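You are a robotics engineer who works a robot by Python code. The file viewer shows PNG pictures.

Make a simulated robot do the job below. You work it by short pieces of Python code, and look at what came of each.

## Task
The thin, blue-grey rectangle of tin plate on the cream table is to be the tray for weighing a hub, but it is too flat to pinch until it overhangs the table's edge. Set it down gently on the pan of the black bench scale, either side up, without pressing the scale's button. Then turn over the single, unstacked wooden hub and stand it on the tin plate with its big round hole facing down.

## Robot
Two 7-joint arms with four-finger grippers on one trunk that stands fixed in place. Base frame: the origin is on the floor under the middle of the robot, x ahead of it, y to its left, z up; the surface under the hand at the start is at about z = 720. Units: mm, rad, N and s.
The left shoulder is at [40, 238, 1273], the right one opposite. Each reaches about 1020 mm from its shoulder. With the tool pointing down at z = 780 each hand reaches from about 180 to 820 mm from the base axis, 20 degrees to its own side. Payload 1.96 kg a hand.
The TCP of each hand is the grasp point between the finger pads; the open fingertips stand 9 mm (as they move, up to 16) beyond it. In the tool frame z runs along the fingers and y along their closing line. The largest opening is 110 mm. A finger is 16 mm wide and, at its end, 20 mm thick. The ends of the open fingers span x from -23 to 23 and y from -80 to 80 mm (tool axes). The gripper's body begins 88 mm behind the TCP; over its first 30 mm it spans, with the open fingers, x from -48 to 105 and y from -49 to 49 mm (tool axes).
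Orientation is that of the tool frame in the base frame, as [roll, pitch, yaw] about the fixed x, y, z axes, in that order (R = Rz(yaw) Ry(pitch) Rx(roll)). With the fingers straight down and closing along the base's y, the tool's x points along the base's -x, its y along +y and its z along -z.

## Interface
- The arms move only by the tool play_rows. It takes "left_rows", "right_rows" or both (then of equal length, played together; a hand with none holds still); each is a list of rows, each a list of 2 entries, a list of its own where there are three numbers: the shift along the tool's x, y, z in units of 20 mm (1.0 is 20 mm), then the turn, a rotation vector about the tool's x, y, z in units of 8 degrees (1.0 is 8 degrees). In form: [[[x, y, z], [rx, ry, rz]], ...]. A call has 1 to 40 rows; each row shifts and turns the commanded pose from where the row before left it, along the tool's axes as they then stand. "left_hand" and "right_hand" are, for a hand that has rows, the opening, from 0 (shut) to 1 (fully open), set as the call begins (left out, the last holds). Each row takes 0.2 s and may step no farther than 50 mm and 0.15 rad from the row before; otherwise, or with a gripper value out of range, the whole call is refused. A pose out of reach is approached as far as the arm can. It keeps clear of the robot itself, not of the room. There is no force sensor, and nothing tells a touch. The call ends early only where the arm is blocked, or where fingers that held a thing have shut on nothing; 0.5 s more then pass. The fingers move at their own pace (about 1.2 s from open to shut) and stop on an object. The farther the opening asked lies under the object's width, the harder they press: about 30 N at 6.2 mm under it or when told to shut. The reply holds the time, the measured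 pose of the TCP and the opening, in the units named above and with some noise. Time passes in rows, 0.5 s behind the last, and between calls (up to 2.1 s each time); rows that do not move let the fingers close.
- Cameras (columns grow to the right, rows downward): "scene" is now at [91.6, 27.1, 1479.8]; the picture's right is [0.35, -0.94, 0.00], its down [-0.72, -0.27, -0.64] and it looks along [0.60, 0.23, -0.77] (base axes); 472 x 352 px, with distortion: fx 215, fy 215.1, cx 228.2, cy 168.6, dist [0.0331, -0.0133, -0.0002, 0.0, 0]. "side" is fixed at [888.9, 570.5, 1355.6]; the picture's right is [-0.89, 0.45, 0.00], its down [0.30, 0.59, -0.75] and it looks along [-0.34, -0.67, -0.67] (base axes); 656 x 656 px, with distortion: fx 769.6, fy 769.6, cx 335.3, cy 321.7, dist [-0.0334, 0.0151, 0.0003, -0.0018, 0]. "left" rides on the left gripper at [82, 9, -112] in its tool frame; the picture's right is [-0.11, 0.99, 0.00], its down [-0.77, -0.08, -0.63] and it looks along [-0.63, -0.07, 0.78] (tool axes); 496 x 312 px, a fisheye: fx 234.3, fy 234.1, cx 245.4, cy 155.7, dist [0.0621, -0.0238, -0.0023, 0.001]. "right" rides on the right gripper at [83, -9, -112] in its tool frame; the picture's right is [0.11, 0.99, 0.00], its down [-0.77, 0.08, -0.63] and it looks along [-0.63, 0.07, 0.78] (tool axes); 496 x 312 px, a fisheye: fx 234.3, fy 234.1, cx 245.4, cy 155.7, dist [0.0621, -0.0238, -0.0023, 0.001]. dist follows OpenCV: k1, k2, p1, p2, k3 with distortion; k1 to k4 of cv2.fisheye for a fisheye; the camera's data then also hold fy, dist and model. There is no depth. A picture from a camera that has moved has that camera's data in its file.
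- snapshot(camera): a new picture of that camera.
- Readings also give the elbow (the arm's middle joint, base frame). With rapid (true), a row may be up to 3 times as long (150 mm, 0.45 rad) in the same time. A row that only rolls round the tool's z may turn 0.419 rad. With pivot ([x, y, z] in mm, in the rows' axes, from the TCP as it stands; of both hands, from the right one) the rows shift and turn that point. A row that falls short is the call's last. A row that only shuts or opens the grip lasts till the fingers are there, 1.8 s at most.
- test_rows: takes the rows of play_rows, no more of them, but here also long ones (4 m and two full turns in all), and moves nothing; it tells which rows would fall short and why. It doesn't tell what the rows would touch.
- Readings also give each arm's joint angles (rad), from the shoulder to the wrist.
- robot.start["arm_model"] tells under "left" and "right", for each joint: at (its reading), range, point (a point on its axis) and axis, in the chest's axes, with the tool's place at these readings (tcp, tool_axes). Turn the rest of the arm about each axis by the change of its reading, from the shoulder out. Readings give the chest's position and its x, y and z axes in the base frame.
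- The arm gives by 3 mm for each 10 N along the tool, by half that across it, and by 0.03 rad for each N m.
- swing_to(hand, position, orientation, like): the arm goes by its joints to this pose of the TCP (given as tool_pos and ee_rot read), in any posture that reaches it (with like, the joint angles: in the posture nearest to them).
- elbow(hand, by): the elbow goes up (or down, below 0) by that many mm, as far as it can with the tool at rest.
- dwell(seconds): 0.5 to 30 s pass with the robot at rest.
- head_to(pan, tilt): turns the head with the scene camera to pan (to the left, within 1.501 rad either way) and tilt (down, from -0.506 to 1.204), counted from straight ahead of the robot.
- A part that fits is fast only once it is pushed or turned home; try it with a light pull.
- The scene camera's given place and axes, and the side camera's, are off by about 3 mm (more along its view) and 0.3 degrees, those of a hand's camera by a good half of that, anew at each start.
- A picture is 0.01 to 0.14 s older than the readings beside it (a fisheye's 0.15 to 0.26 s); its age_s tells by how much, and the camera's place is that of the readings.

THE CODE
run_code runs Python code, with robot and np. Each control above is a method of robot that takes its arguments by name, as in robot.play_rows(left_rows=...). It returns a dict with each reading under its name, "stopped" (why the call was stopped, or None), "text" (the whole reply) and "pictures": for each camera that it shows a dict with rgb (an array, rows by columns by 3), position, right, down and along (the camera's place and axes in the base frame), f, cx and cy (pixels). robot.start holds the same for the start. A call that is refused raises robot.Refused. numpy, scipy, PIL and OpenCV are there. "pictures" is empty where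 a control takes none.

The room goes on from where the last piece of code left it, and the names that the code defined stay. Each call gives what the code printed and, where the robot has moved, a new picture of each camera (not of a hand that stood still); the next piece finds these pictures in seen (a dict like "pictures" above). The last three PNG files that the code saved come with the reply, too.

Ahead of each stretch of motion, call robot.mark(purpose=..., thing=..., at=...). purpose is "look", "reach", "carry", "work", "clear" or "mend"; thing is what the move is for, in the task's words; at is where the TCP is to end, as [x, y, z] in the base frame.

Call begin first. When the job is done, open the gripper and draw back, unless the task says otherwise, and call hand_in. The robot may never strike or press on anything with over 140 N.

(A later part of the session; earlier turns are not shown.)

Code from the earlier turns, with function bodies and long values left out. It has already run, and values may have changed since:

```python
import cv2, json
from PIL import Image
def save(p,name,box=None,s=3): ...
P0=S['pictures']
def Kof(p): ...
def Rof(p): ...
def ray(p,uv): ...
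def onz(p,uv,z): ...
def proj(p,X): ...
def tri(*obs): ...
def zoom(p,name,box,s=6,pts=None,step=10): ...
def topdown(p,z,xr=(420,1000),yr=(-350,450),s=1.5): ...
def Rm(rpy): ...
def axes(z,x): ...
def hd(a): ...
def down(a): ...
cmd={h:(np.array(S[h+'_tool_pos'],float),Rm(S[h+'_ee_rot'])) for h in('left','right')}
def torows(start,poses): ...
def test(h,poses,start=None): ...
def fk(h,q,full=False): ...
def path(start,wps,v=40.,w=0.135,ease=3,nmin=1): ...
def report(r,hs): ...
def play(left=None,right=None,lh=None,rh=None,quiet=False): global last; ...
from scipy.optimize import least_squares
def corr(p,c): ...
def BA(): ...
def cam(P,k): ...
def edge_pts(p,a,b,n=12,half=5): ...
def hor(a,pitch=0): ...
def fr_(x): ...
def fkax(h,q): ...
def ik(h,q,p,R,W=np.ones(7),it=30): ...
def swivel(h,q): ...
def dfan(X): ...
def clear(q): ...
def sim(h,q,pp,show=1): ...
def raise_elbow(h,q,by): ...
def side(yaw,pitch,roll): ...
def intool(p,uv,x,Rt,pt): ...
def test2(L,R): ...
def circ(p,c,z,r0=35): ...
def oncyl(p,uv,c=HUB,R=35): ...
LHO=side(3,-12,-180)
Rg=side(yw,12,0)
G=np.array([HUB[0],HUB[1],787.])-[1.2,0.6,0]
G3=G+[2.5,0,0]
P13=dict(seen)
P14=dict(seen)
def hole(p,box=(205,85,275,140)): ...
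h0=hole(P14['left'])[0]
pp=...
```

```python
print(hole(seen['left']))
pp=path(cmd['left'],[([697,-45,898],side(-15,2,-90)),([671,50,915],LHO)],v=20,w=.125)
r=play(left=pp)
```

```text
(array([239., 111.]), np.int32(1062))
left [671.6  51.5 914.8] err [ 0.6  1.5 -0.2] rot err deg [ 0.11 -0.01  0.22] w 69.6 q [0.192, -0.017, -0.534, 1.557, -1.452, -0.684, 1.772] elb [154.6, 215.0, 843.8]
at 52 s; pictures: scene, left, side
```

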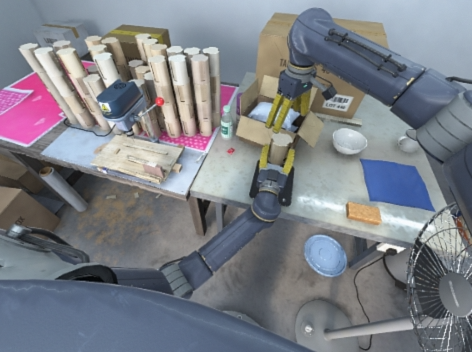

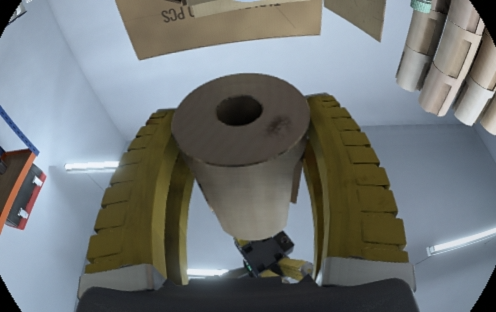

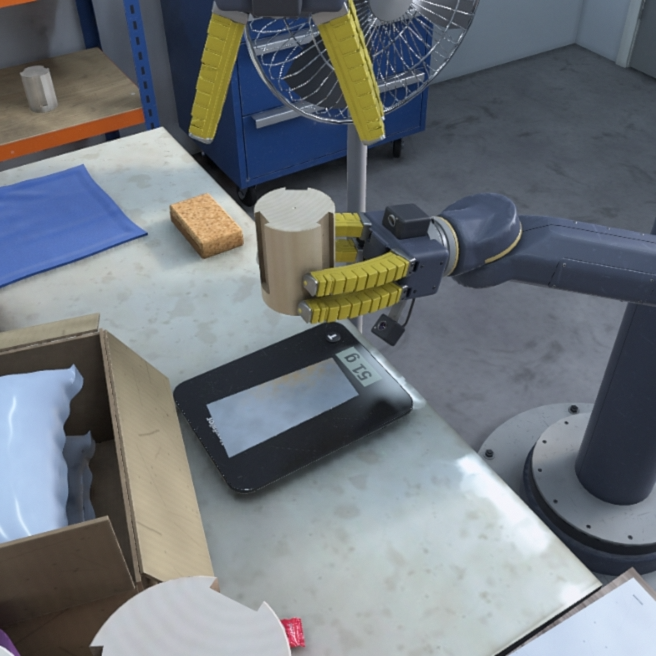

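```python
P15=dict(seen);P15['right']=robot.snapshot(camera='right')['pictures']['right'];rho=last
zt=914.8+67.2
Image.fromarray(topdown(cam(P15,'right'),zt,(560,750),(-40,140),5)).save('a.png')
Image.fromarray(topdown(cam(P15,'side'),zt,(560,750),(-40,140),5)).save('b.png')
print(circ(cam(P15,'right'),[671,51],zt),circ(cam(P15,'side'),[671,51],zt))
```

```text
[669.82   49.354  34.823] [669.718  51.222  34.812]
at 52 s; pictures: a.png, b.png
```

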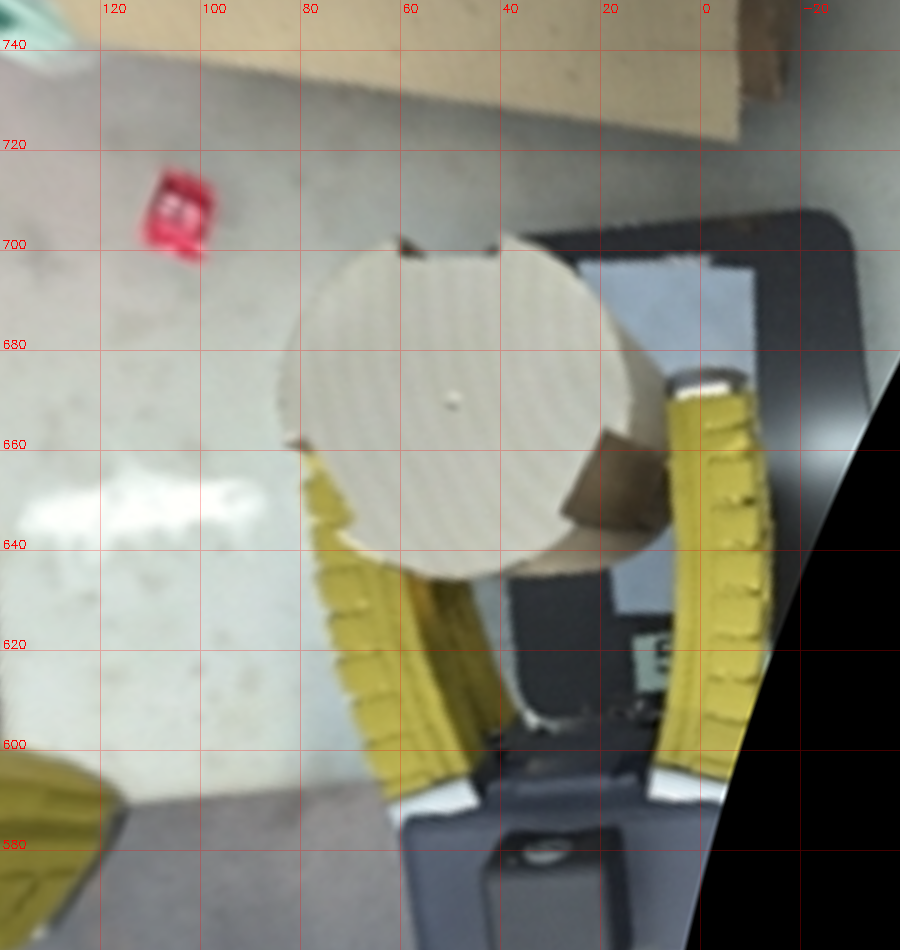

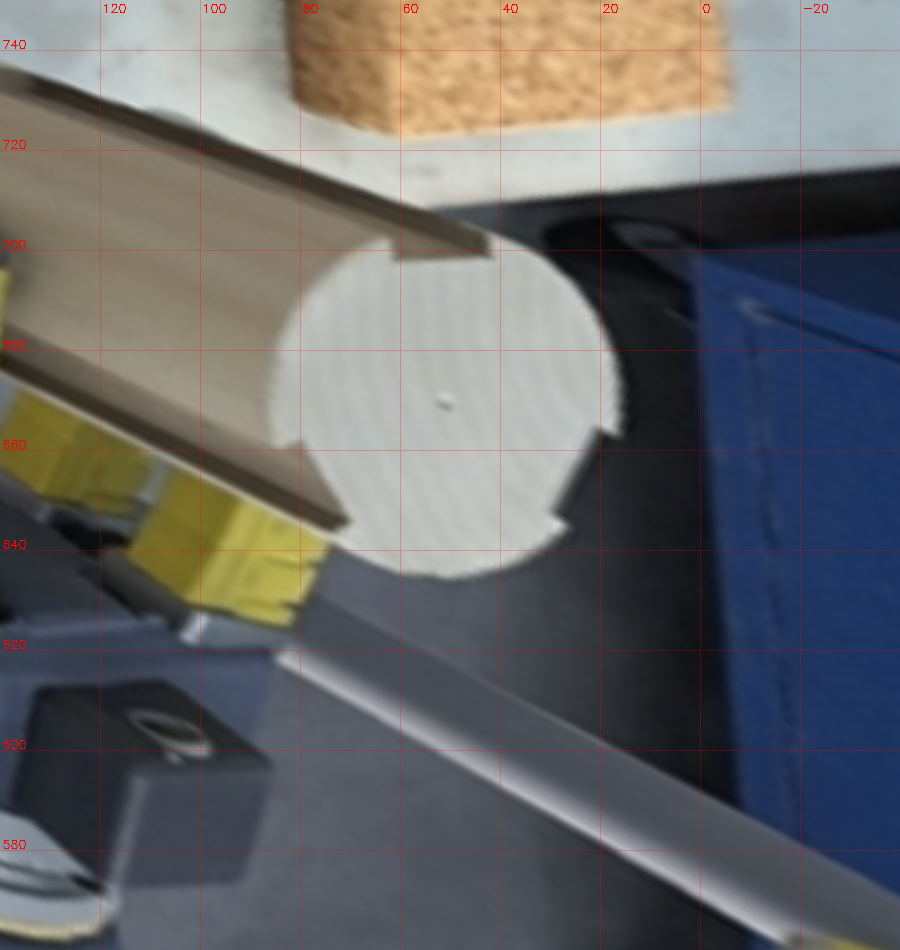

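```python
RT=down(242);T=np.array([669.5,50.5,960])
pp=path(cmd['right'],[(T,RT)],v=20)
t=test('right',pp)['text'];print(t)
if t.startswith('every'):
    robot.mark(purpose='reach',thing='wooden hub',at=T.tolist())
    r=play(right=pp);print(clear(r['right_joint angles']))
```

```text
every row is in reach
right [669.2  51.5 959.7] err [-0.3  1.  -0.3] rot err deg [-0.22  0.08 -0.2 ] w 104.7 q [1.342, 0.059, -1.393, 1.145, 1.953, -1.991, 0.635] elb [476.7, -231.3, 1177.8]
[120, 120, 413]
at 54 s; pictures: scene, right, side
```

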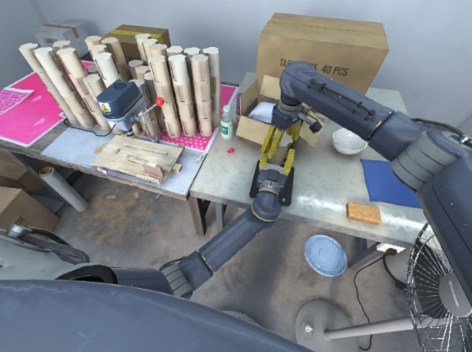

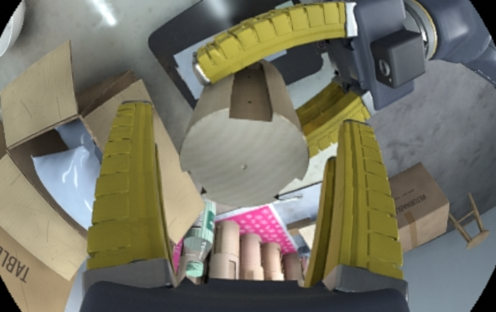

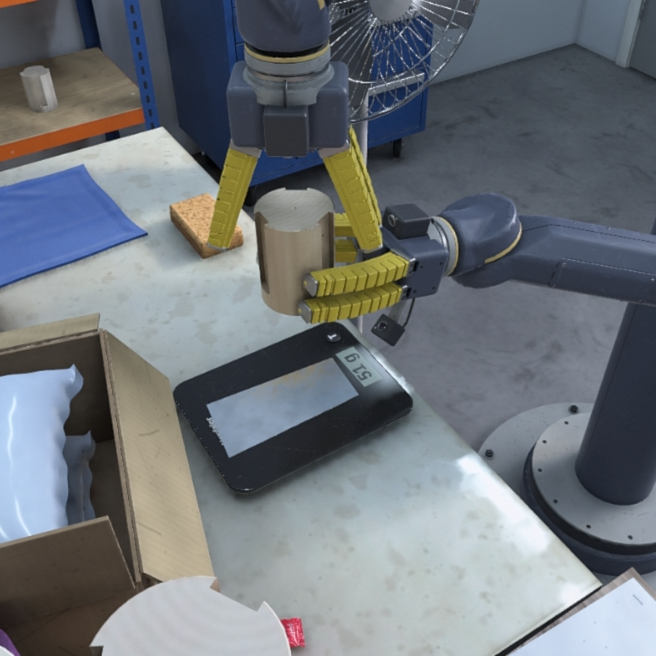

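```python
P16=dict(seen)
X,e=tri((cam(P16,'right'),(244,167)),(cam(P16,'side'),(294.7,207.3)));print(X,e,onz(cam(P16,'right'),(244,167),zt))
off=Rm(last['right_ee_rot']).T@(onz(cam(P16,'right'),(244,167),zt)-np.array(last['right_tool_pos']));print('in tool',off)
if np.abs(off[:2]).max()<4:
    T2=T+RT@np.array([off[0],off[1],0])*.6
    r=play(right=[(T2,RT)]*9,rh=0);report(r,['left'])
```

```text
[669.1  50.  981.5] [0.6, 0.6] [669.43   49.326 982.   ]
in tool [  1.897  -1.243 -22.292]
right [669.9  50.3 960. ] err [0.3 1.2 0. ] rot err deg [ 0.1   0.31 -0.37] w 62.1 q [1.344, 0.061, -1.391, 1.143, 1.958, -1.991, 0.634] elb [477.3, -233.2, 1180.9]
left [671.9  51.6 914.7] err [ 0.9  1.6 -0.3] rot err deg [ 0.22  0.22 -0.05] w 69.6 q [0.192, -0.016, -0.531, 1.562, -1.44, -0.675, 1.756] elb [154.6, 215.0, 843.8]
at 56 s; pictures: scene, right, side
```

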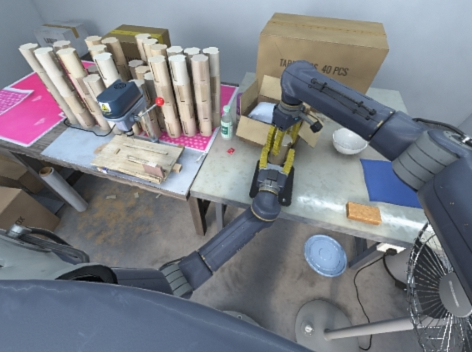

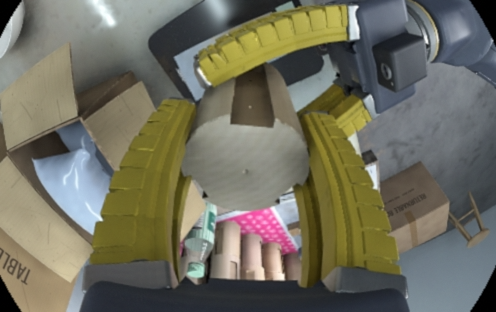

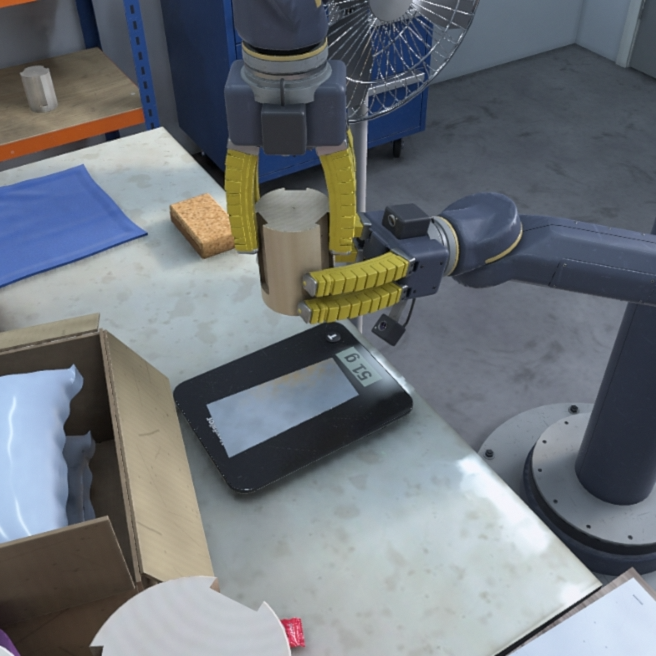

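```python
P17=dict(seen);P17['left']=robot.snapshot(camera='left')['pictures']['left']
zoom(P17['right'],'a.png',(130,50,370,250),5)
zoom(P17['side'],'b.png',(210,140,390,330),6)
zoom(P17['left'],'c.png',(130,60,370,290),5)
print(hole(P17['left']),hole(P15['left']))
```

```text
(array([239. , 110.9]), np.int32(1083)) (array([238.9, 110.7]), np.int32(1081))
at 56 s; pictures: a.png, b.png, c.png
```

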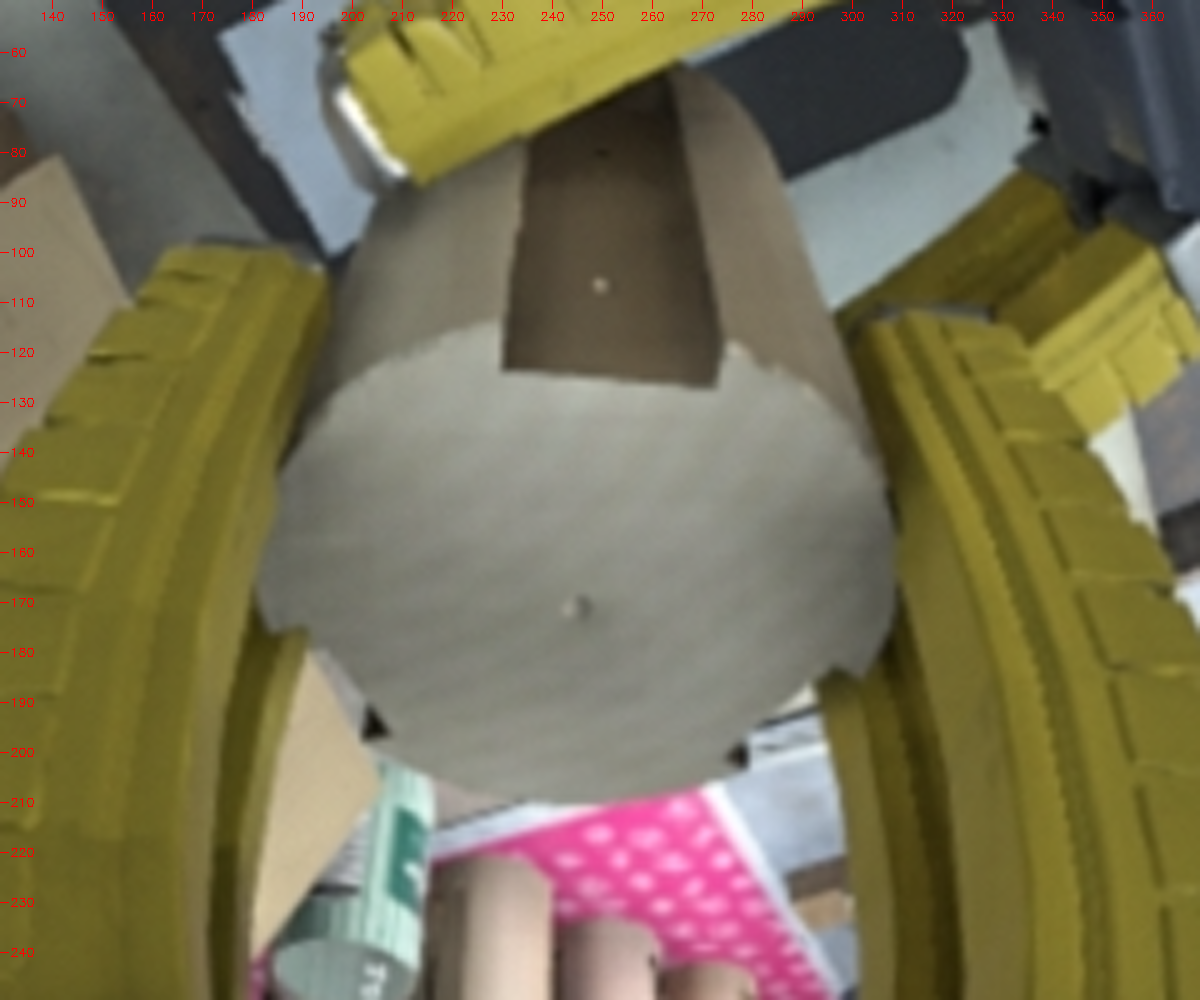

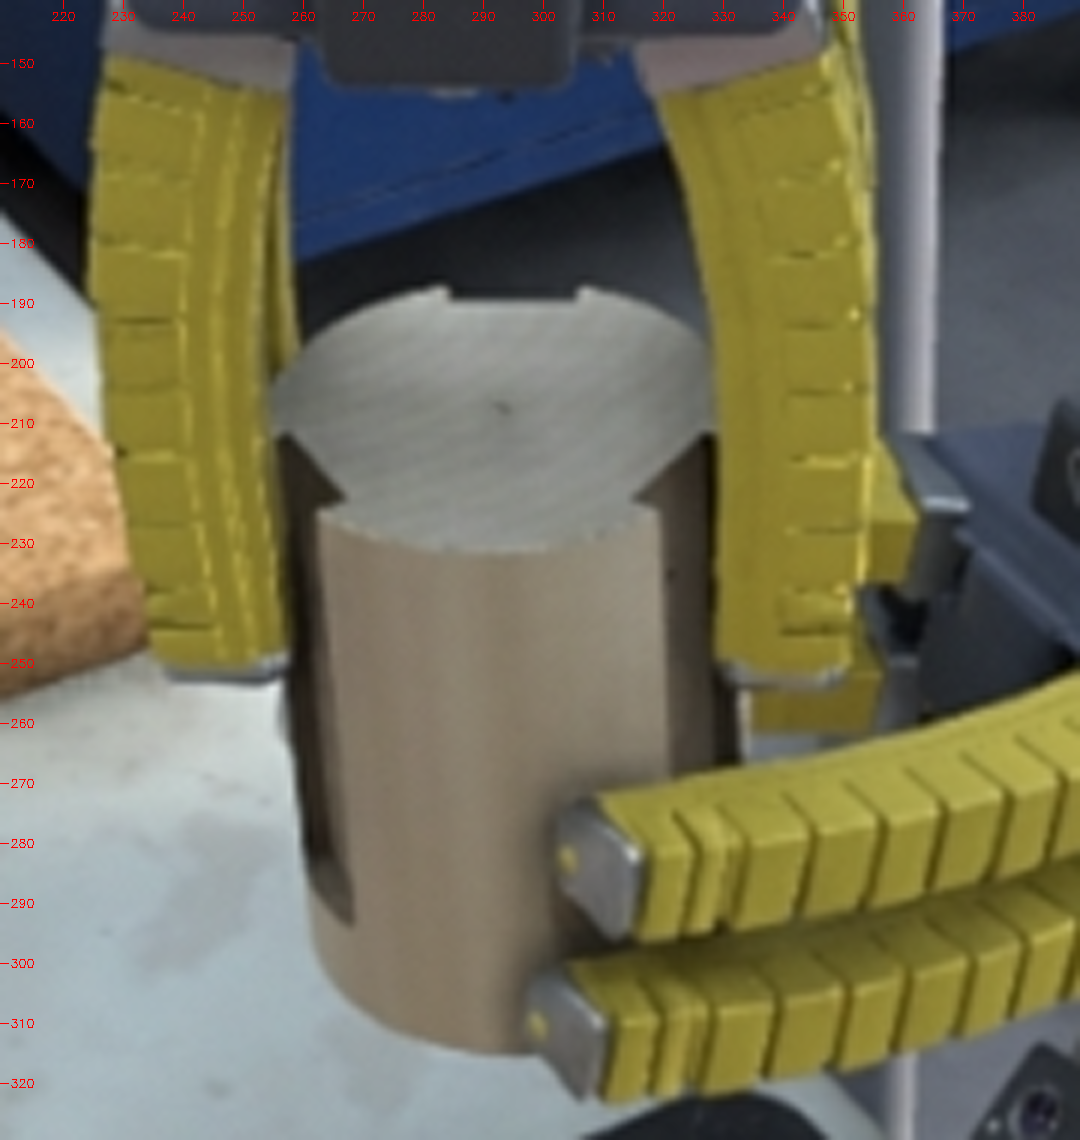

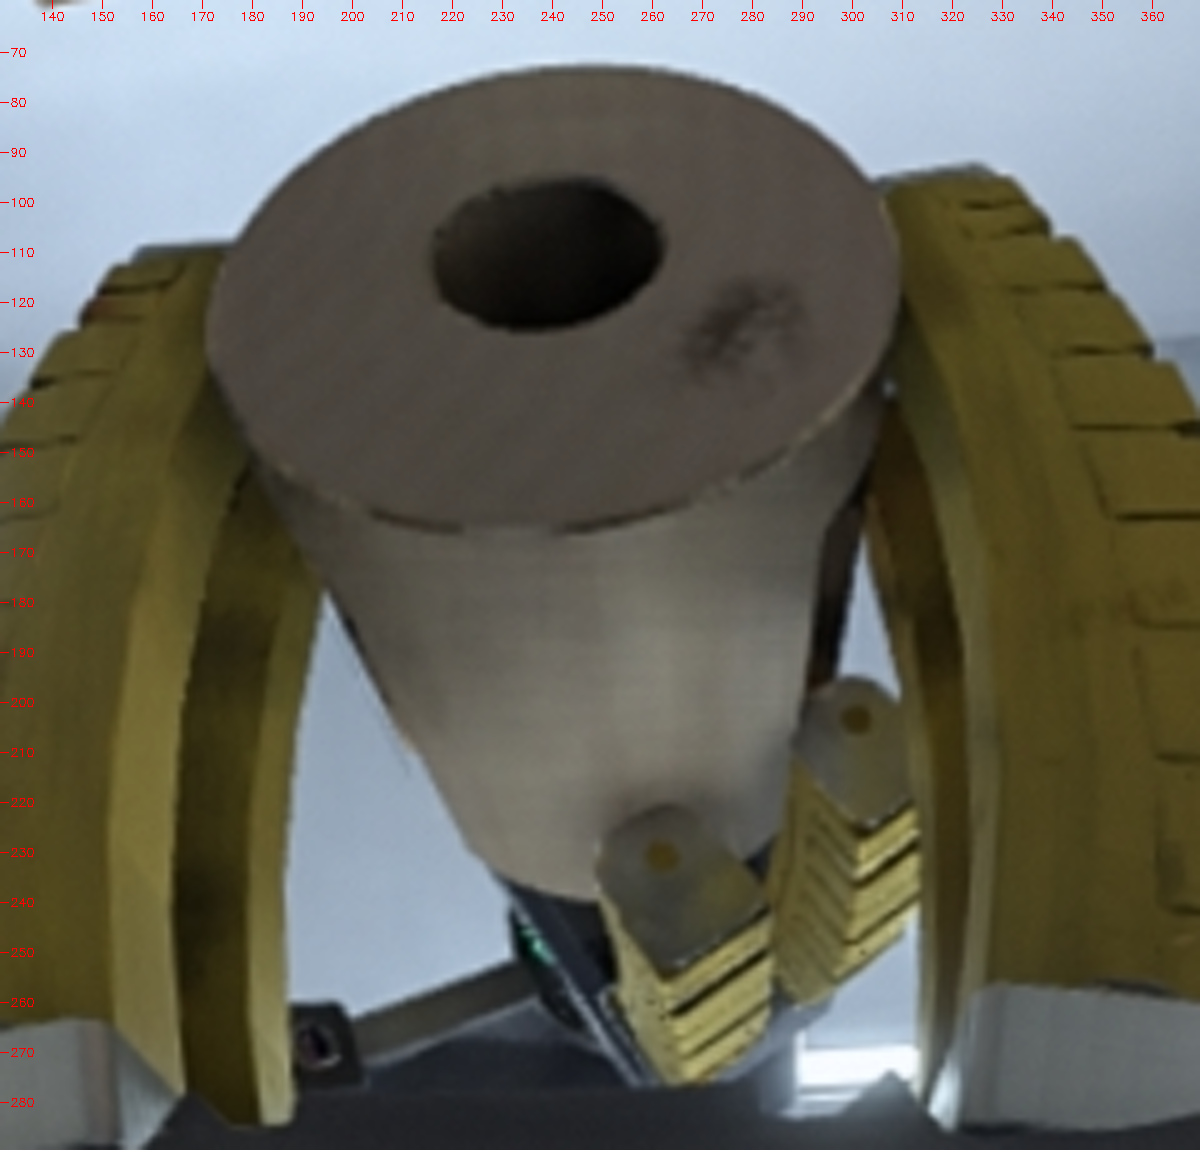

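```python
robot.mark(purpose='work',thing='wooden hub',at=(T2+[0,0,3]).tolist())
r=play(right=[(T2+[0,0,1.5],RT),(T2+[0,0,3.2],RT)]);report(r,['left'])
def shift(a,b,box,m=10):
    A=a['rgb'].astype(np.float32).mean(2);B=b['rgb'].astype(np.float32).mean(2)
    t=cv2.resize(A[box[1]:box[3],box[0]:box[2]],None,fx=4,fy=4,interpolation=cv2.INTER_CUBIC);s=cv2.resize(B[box[1]-m:box[3]+m,box[0]-m:box[2]+m],None,fx=4,fy=4,interpolation=cv2.INTER_CUBIC)
    _,v,_,l=cv2.minMaxLoc(cv2.matchTemplate(s,t,cv2.TM_CCOEFF_NORMED));return np.array(l)/4-m,round(v,2)
pr=robot.snapshot(camera='right')['pictures']['right'];pl=robot.snapshot(camera='left')['pictures']['left']
print(shift(P17['right'],pr,(220,100,285,135)),hole(pl))
```

```text
right [670.1  50.  962. ] err [ 0.5  0.9 -1.2] rot err deg [ 0.1   0.31 -0.37] w 61.6 q [1.346, 0.061, -1.391, 1.143, 1.962, -1.993, 0.634] elb [471.9, -233.0, 1180.4]
left [672.   51.5 915.8] err [1.  1.5 0.8] rot err deg [ 0.2   0.22 -0.06] w 69.6 q [0.192, -0.017, -0.531, 1.564, -1.436, -0.674, 1.751] elb [154.6, 215.0, 843.8]
(array([0., 0.]), 1.0) (array([238.9, 110.8]), np.int32(1089))
at 57 s; pictures: scene, side
```

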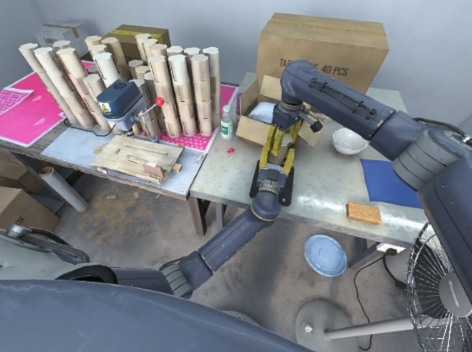

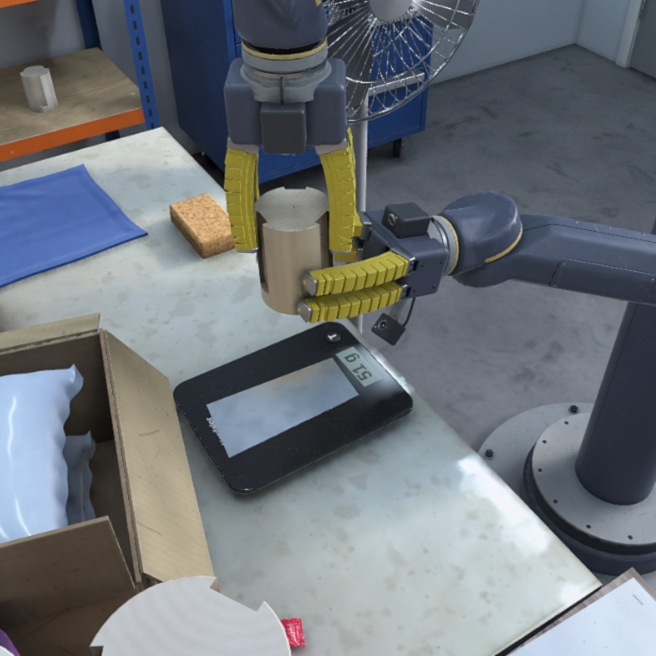

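```python
ppL=path(cmd['left'],[([600,46,912],LHO),([535,110,915],side(0,-8,-175))],v=24)
t=test('left',ppL)['text'];print(t)
if t.startswith('every'):
    robot.mark(purpose='clear',thing='wooden hub',at=[535,110,915])
    r=play(left=[cmd['left']],lh=104)
    pr=robot.snapshot(camera='right')['pictures']['right'];s_=shift(P17['right'],pr,(220,100,285,135));print(s_,r['right_width'])
    if not r['stopped'] and np.abs(s_[0]).max()<3: r=play(left=ppL);report(r,['right'])
```

```text
every row is in reach
left [670.5  50.5 914.9] err [-0.5  0.5 -0.1] rot err deg [ 0.2   0.22 -0.06] w 104.4 q [0.19, -0.017, -0.532, 1.564, -1.44, -0.675, 1.754] elb [152.9, 214.1, 843.2]
(array([0.  , 0.25]), 1.0) 61.6
left [536.1 112.  912.8] err [ 1.1  2.  -2.2] rot err deg [ 0.08  0.1  -0.11] w 104.4 q [-0.11, 0.161, -0.525, 1.988, -1.197, -0.646, 1.415] elb [19.6, 291.0, 832.9]
right [670.5  50.2 962.4] err [ 0.9  1.1 -0.8] rot err deg [ 0.05  0.21 -0.09] w 61.6 q [1.347, 0.061, -1.389, 1.141, 1.958, -1.993, 0.632] elb [471.9, -233.0, 1180.4]
at 60 s; pictures: scene, left, side
```

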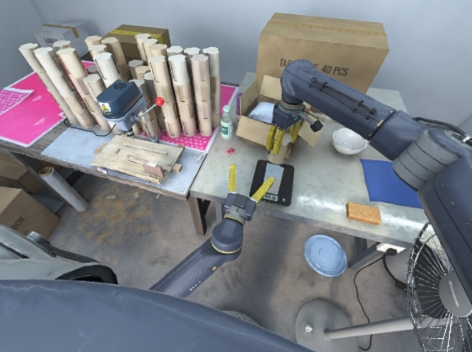

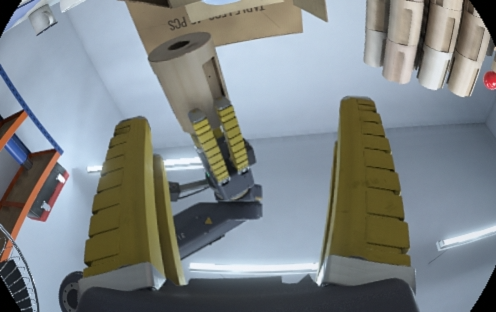

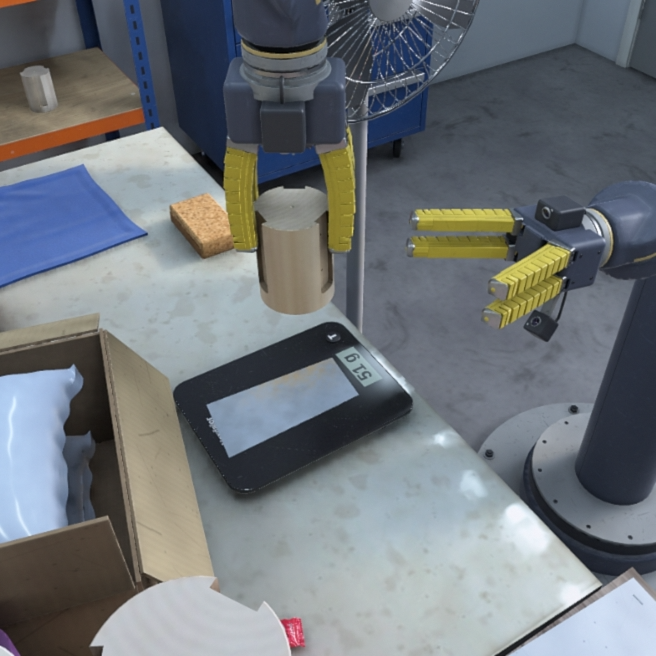

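```python
robot.mark(purpose='carry',thing='wooden hub',at=[709,47,810])
pp=path(cmd['right'],[([704,46.5,865],RT),([708.5,46.3,819],RT)],v=20)
t=test('right',pp)['text'];print(t)
if t.startswith('every'):
    r=play(right=pp);print(clear(r['right_joint angles']))
```

```text
every row is in reach
right [710.7  45.  820.3] err [ 2.2 -1.3  1.3] rot err deg [-0.01  0.11 -0.09] w 61.6 q [1.178, -0.087, -1.358, 0.693, 1.658, -1.71, 0.211] elb [446.2, -165.9, 1113.3]
[166, 182, 423]
at 63 s; pictures: scene, right, side
```

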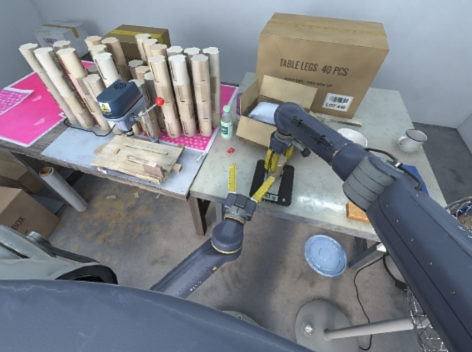

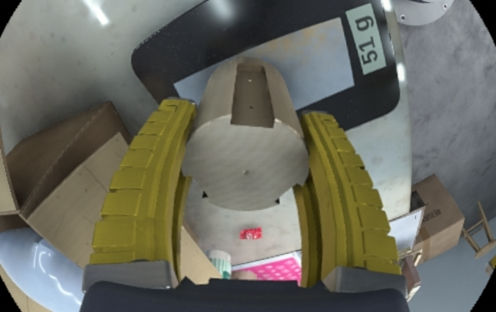

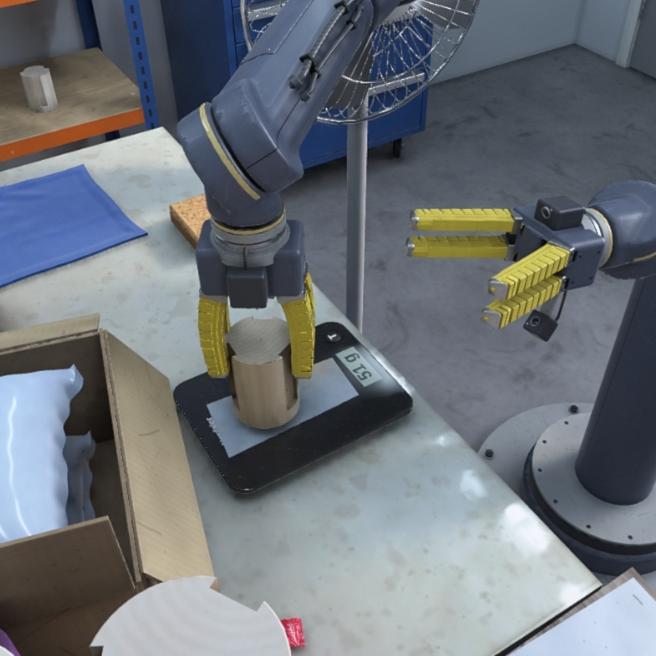

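```python
print(circ(cam(seen,'side'),[710,46],841.9))
r=play(right=[(np.array([708,y,z]),RT) for y,z in((47.5,816.5),(48.2,814),(48.2,812),(48.2,810.5),(48.2,809))])
```

```text
[712.153  45.783  34.829]
right [710.4  49.  811.8] err [2.4 0.8 2.8] rot err deg [-0.2  -0.13 -0.14] w 61.6 q [1.171, -0.106, -1.36, 0.658, 1.637, -1.688, 0.192] elb [443.8, -156.1, 1111.6]
at 64 s; pictures: scene, right, side
```

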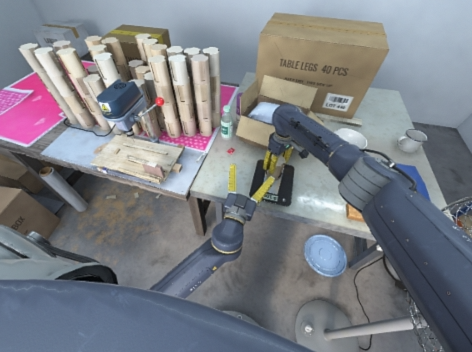

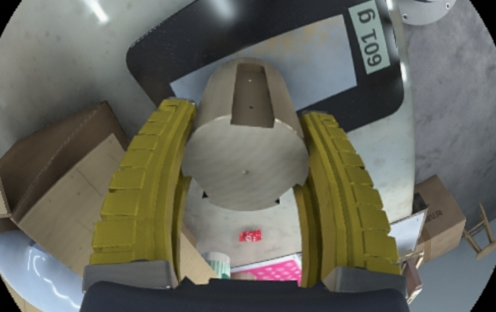

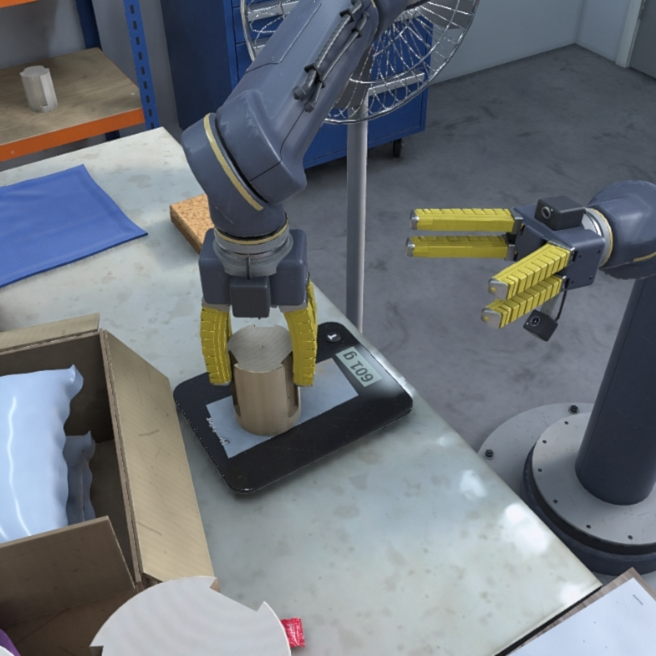

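```python
P18=dict(seen)
c=circ(cam(P18,'side'),[711,49],831.8);c2=circ(cam(P18,'right'),[711,49],833.2);print(c,c2)
ring=[np.array([c[0],c[1],738])+35*hd(a) for a in range(0,360,15)]
zoom(P18['side'],'a.png',(195,310,370,470),6,pts=ring)
zoom(P18['right'],'b.png',(160,10,370,130),6)
```

```text
[712.987  48.264  34.453] [711.712  49.437  33.945]
at 64 s; pictures: a.png, b.png
```

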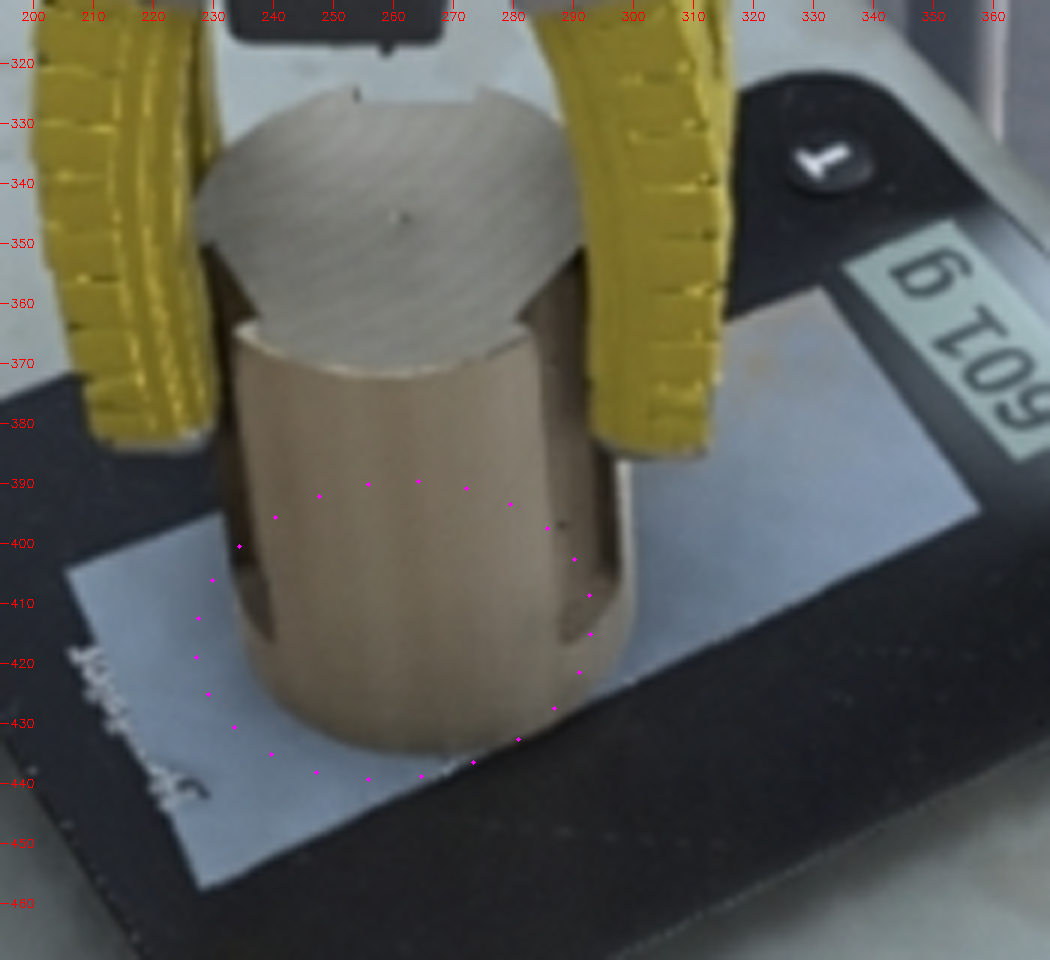

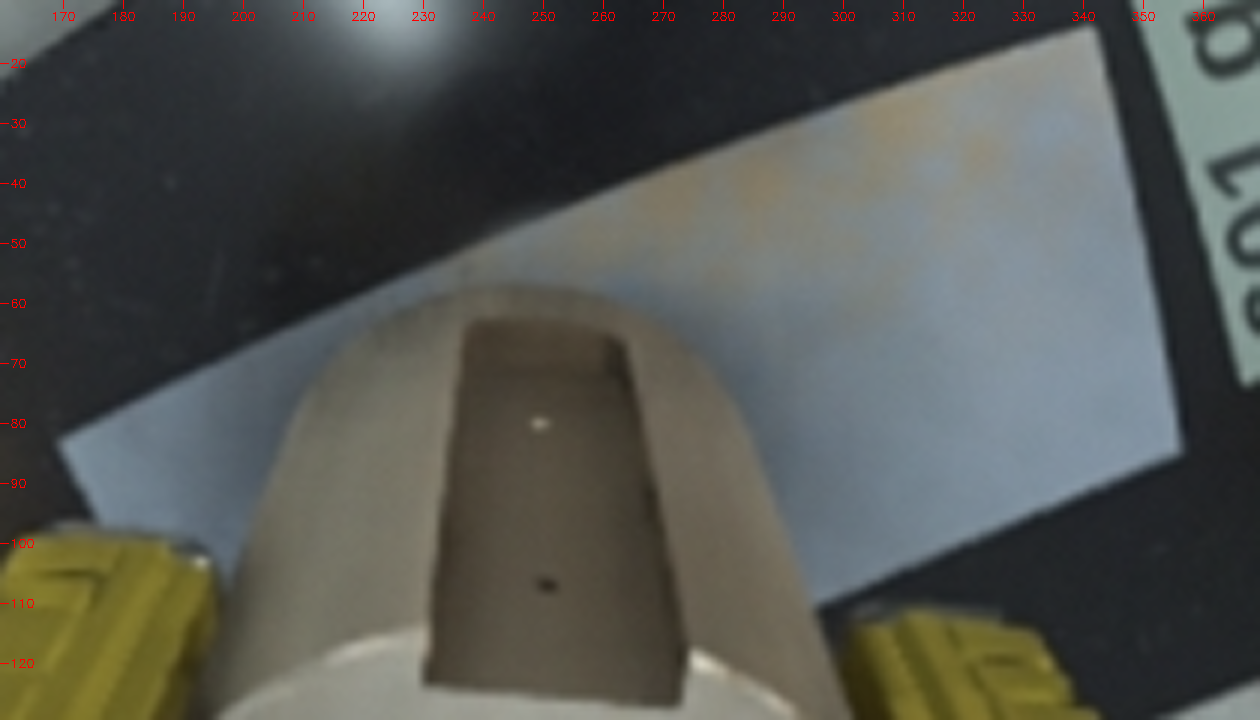

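```python
top=onz(cam(P18,'side'),(261,345.5),831.8);print(top,tri((cam(P18,'side'),(261,345.5)),(cam(P18,'right'),(245,171))))
B=np.array([onz(cam(P18,'side'),u,738) for u in[(238,423),(243,429),(250,432.7),(258,434.8),(267,435.3),(277,434),(286,430.3),(294,424),(299,415)]])
s=least_squares(lambda x:np.linalg.norm(B[:,:2]-x,axis=1)-35,[708,48]);print(s.x,s.fun)
```

```text
[710.386  48.258 831.8  ] (array([711.5,  50.8, 834.4]), [0.3, 0.3])
[710.437  49.332] [-0.346  0.296  0.048 -0.156 -0.22   0.176  0.182  0.097 -0.355]
at 64 s; pictures: none, as the robot has not moved
```

```python
pp=path(cmd['right'],[([708.5,48.5,875],RT),([690,48,965],RT)],v=22)
t=test('right',pp)['text'];print(t)
robot.mark(purpose='clear',thing='wooden hub',at=[690,48,965])
r=play(right=[cmd['right']],rh=88)
if not r['stopped'] and r['right_width']>82:
    r=play(right=pp);print(clear(r['right_joint angles']))
```

```text
every row is in reach
right [709.6  48.1 809.3] err [ 1.6 -0.1  0.3] rot err deg [-0.1  -0.18 -0.14] w 88.2 q [1.168, -0.105, -1.36, 0.658, 1.634, -1.682, 0.187] elb [445.3, -158.1, 1108.6]
right [689.   48.9 965.3] err [-1.   0.9  0.3] rot err deg [-0.1  -0.18 -0.14] w 88.2 q [1.333, 0.03, -1.332, 1.054, 1.92, -2.025, 0.579] elb [471.3, -222.0, 1176.2]
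[131, 132, 417]
at 68 s; pictures: scene, right, side
```

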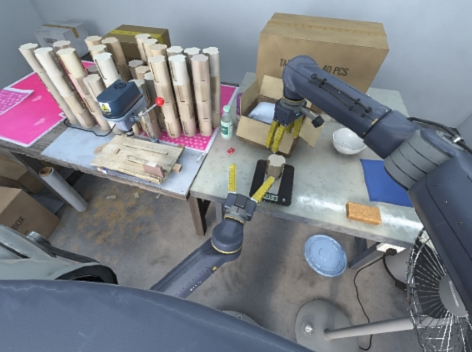

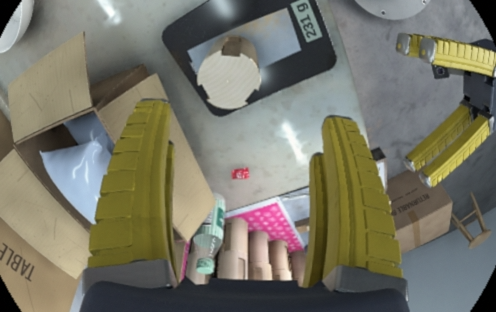

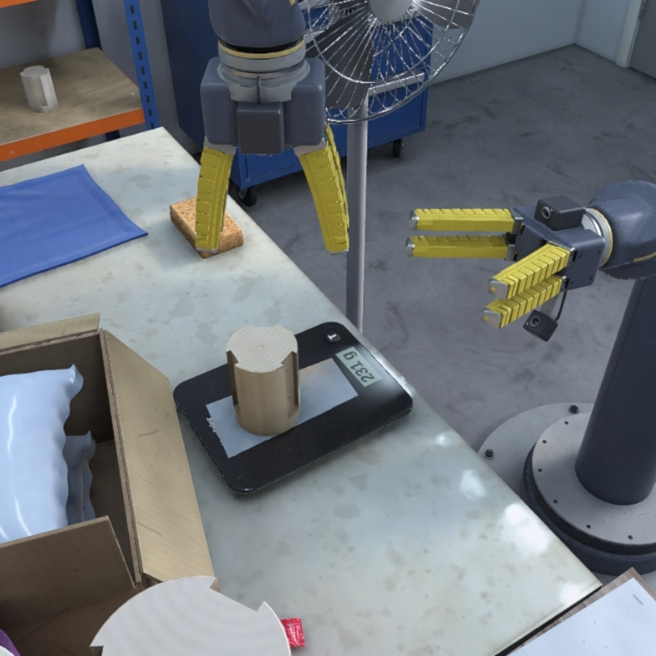

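```python
PF=dict(seen)
Image.fromarray(cv2.resize(cv2.addWeighted(P0['side']['rgb'],.5,PF['side']['rgb'],.5,0),None,fx=1.6,fy=1.6)).save('a.png')
Image.fromarray(cv2.resize(cv2.addWeighted(P0['scene']['rgb'],.5,PF['scene']['rgb'],.5,0),None,fx=2.6,fy=2.6)).save('b.png')
zoom(PF['side'],'c.png',(165,305,425,500),4)
```

```text
at 68 s; pictures: a.png, b.png, c.png
```

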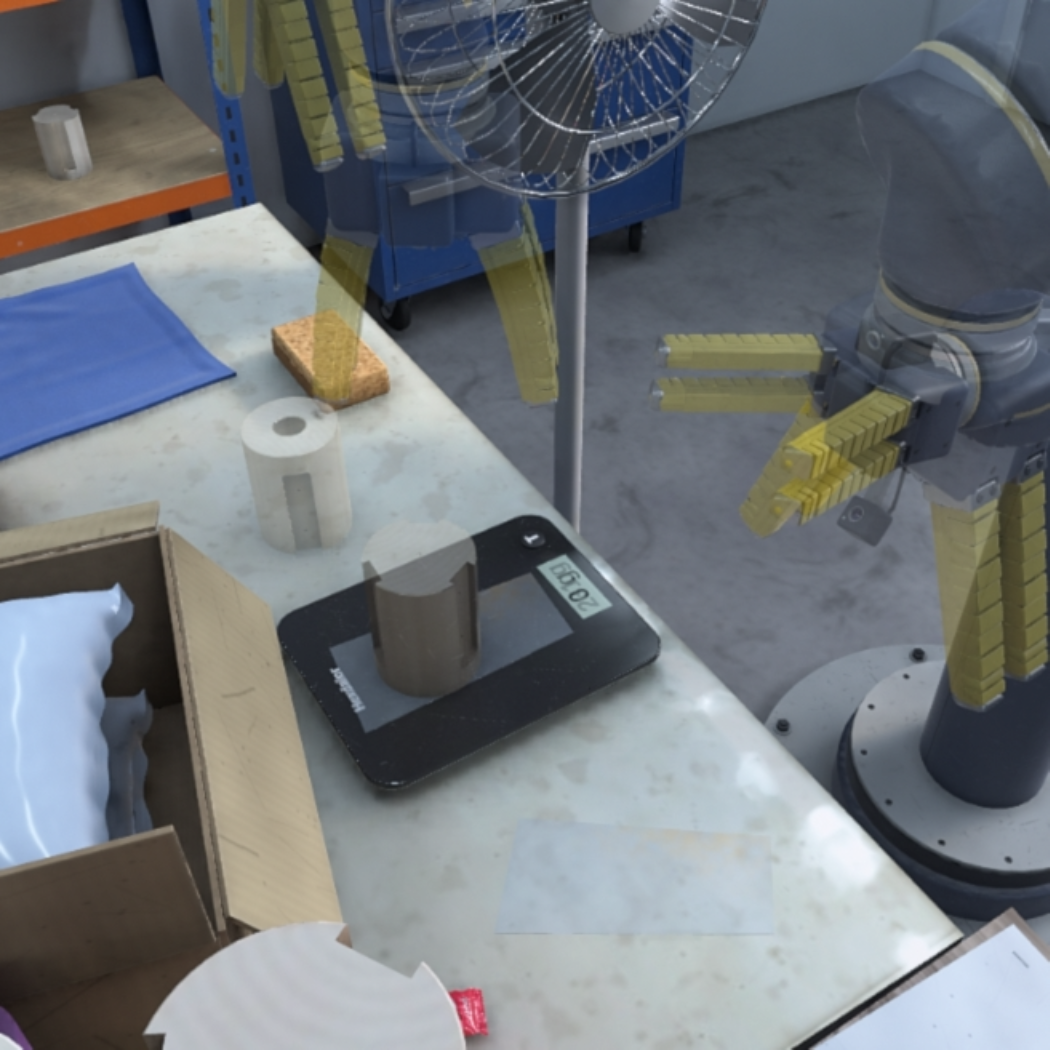

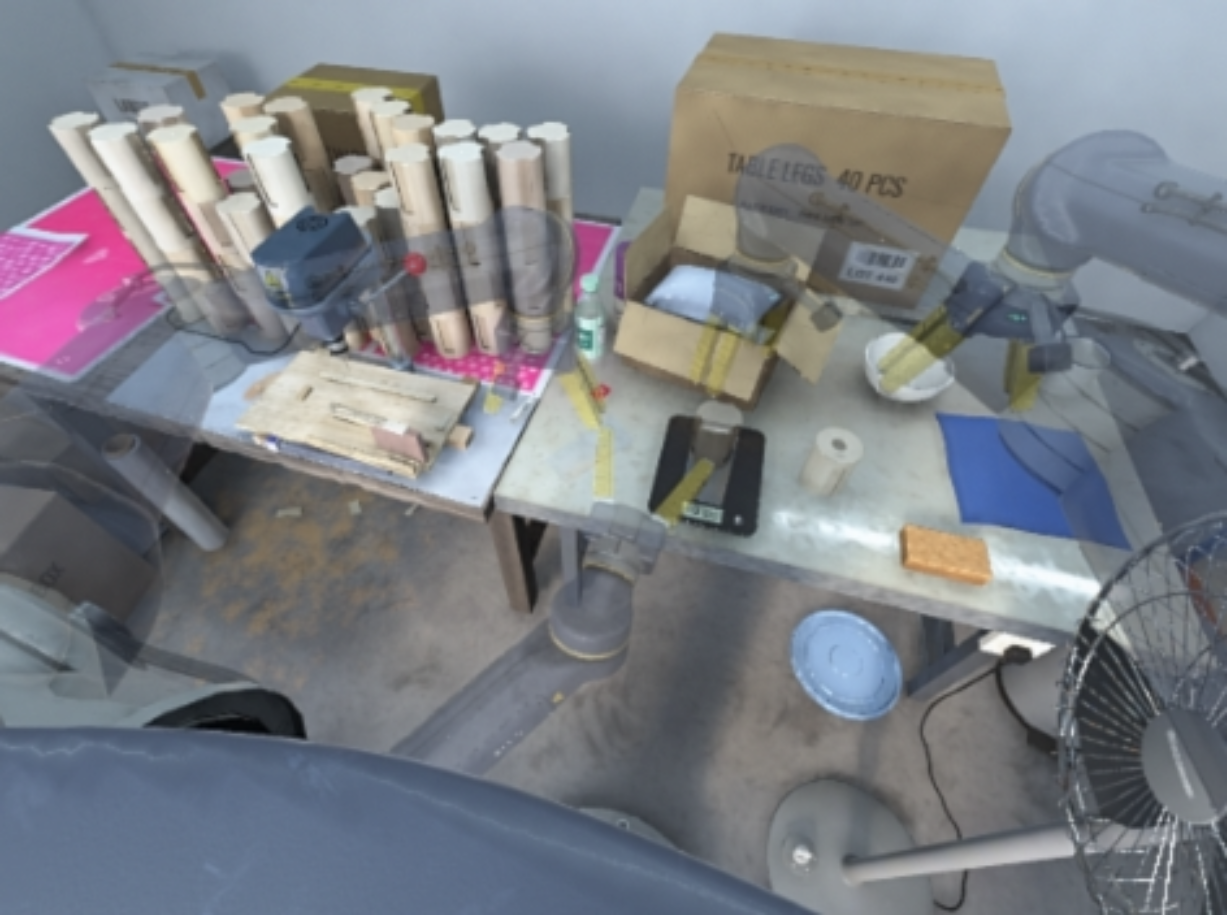

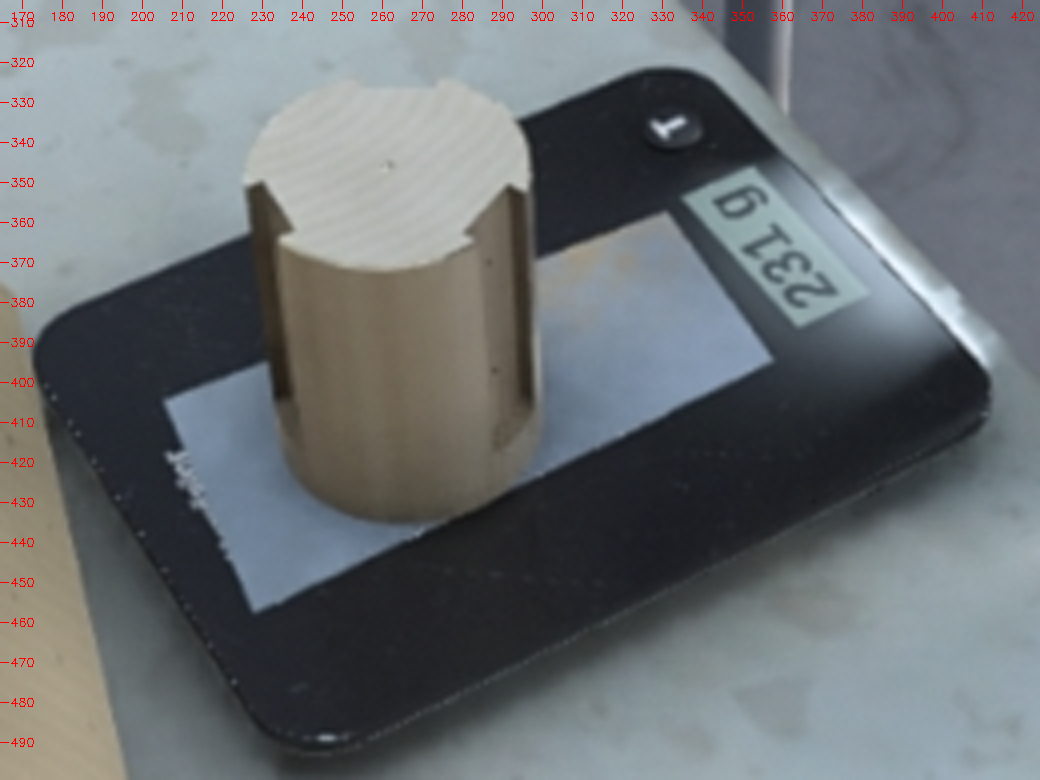

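Request:
hand_in()

```text
Handed in.
```

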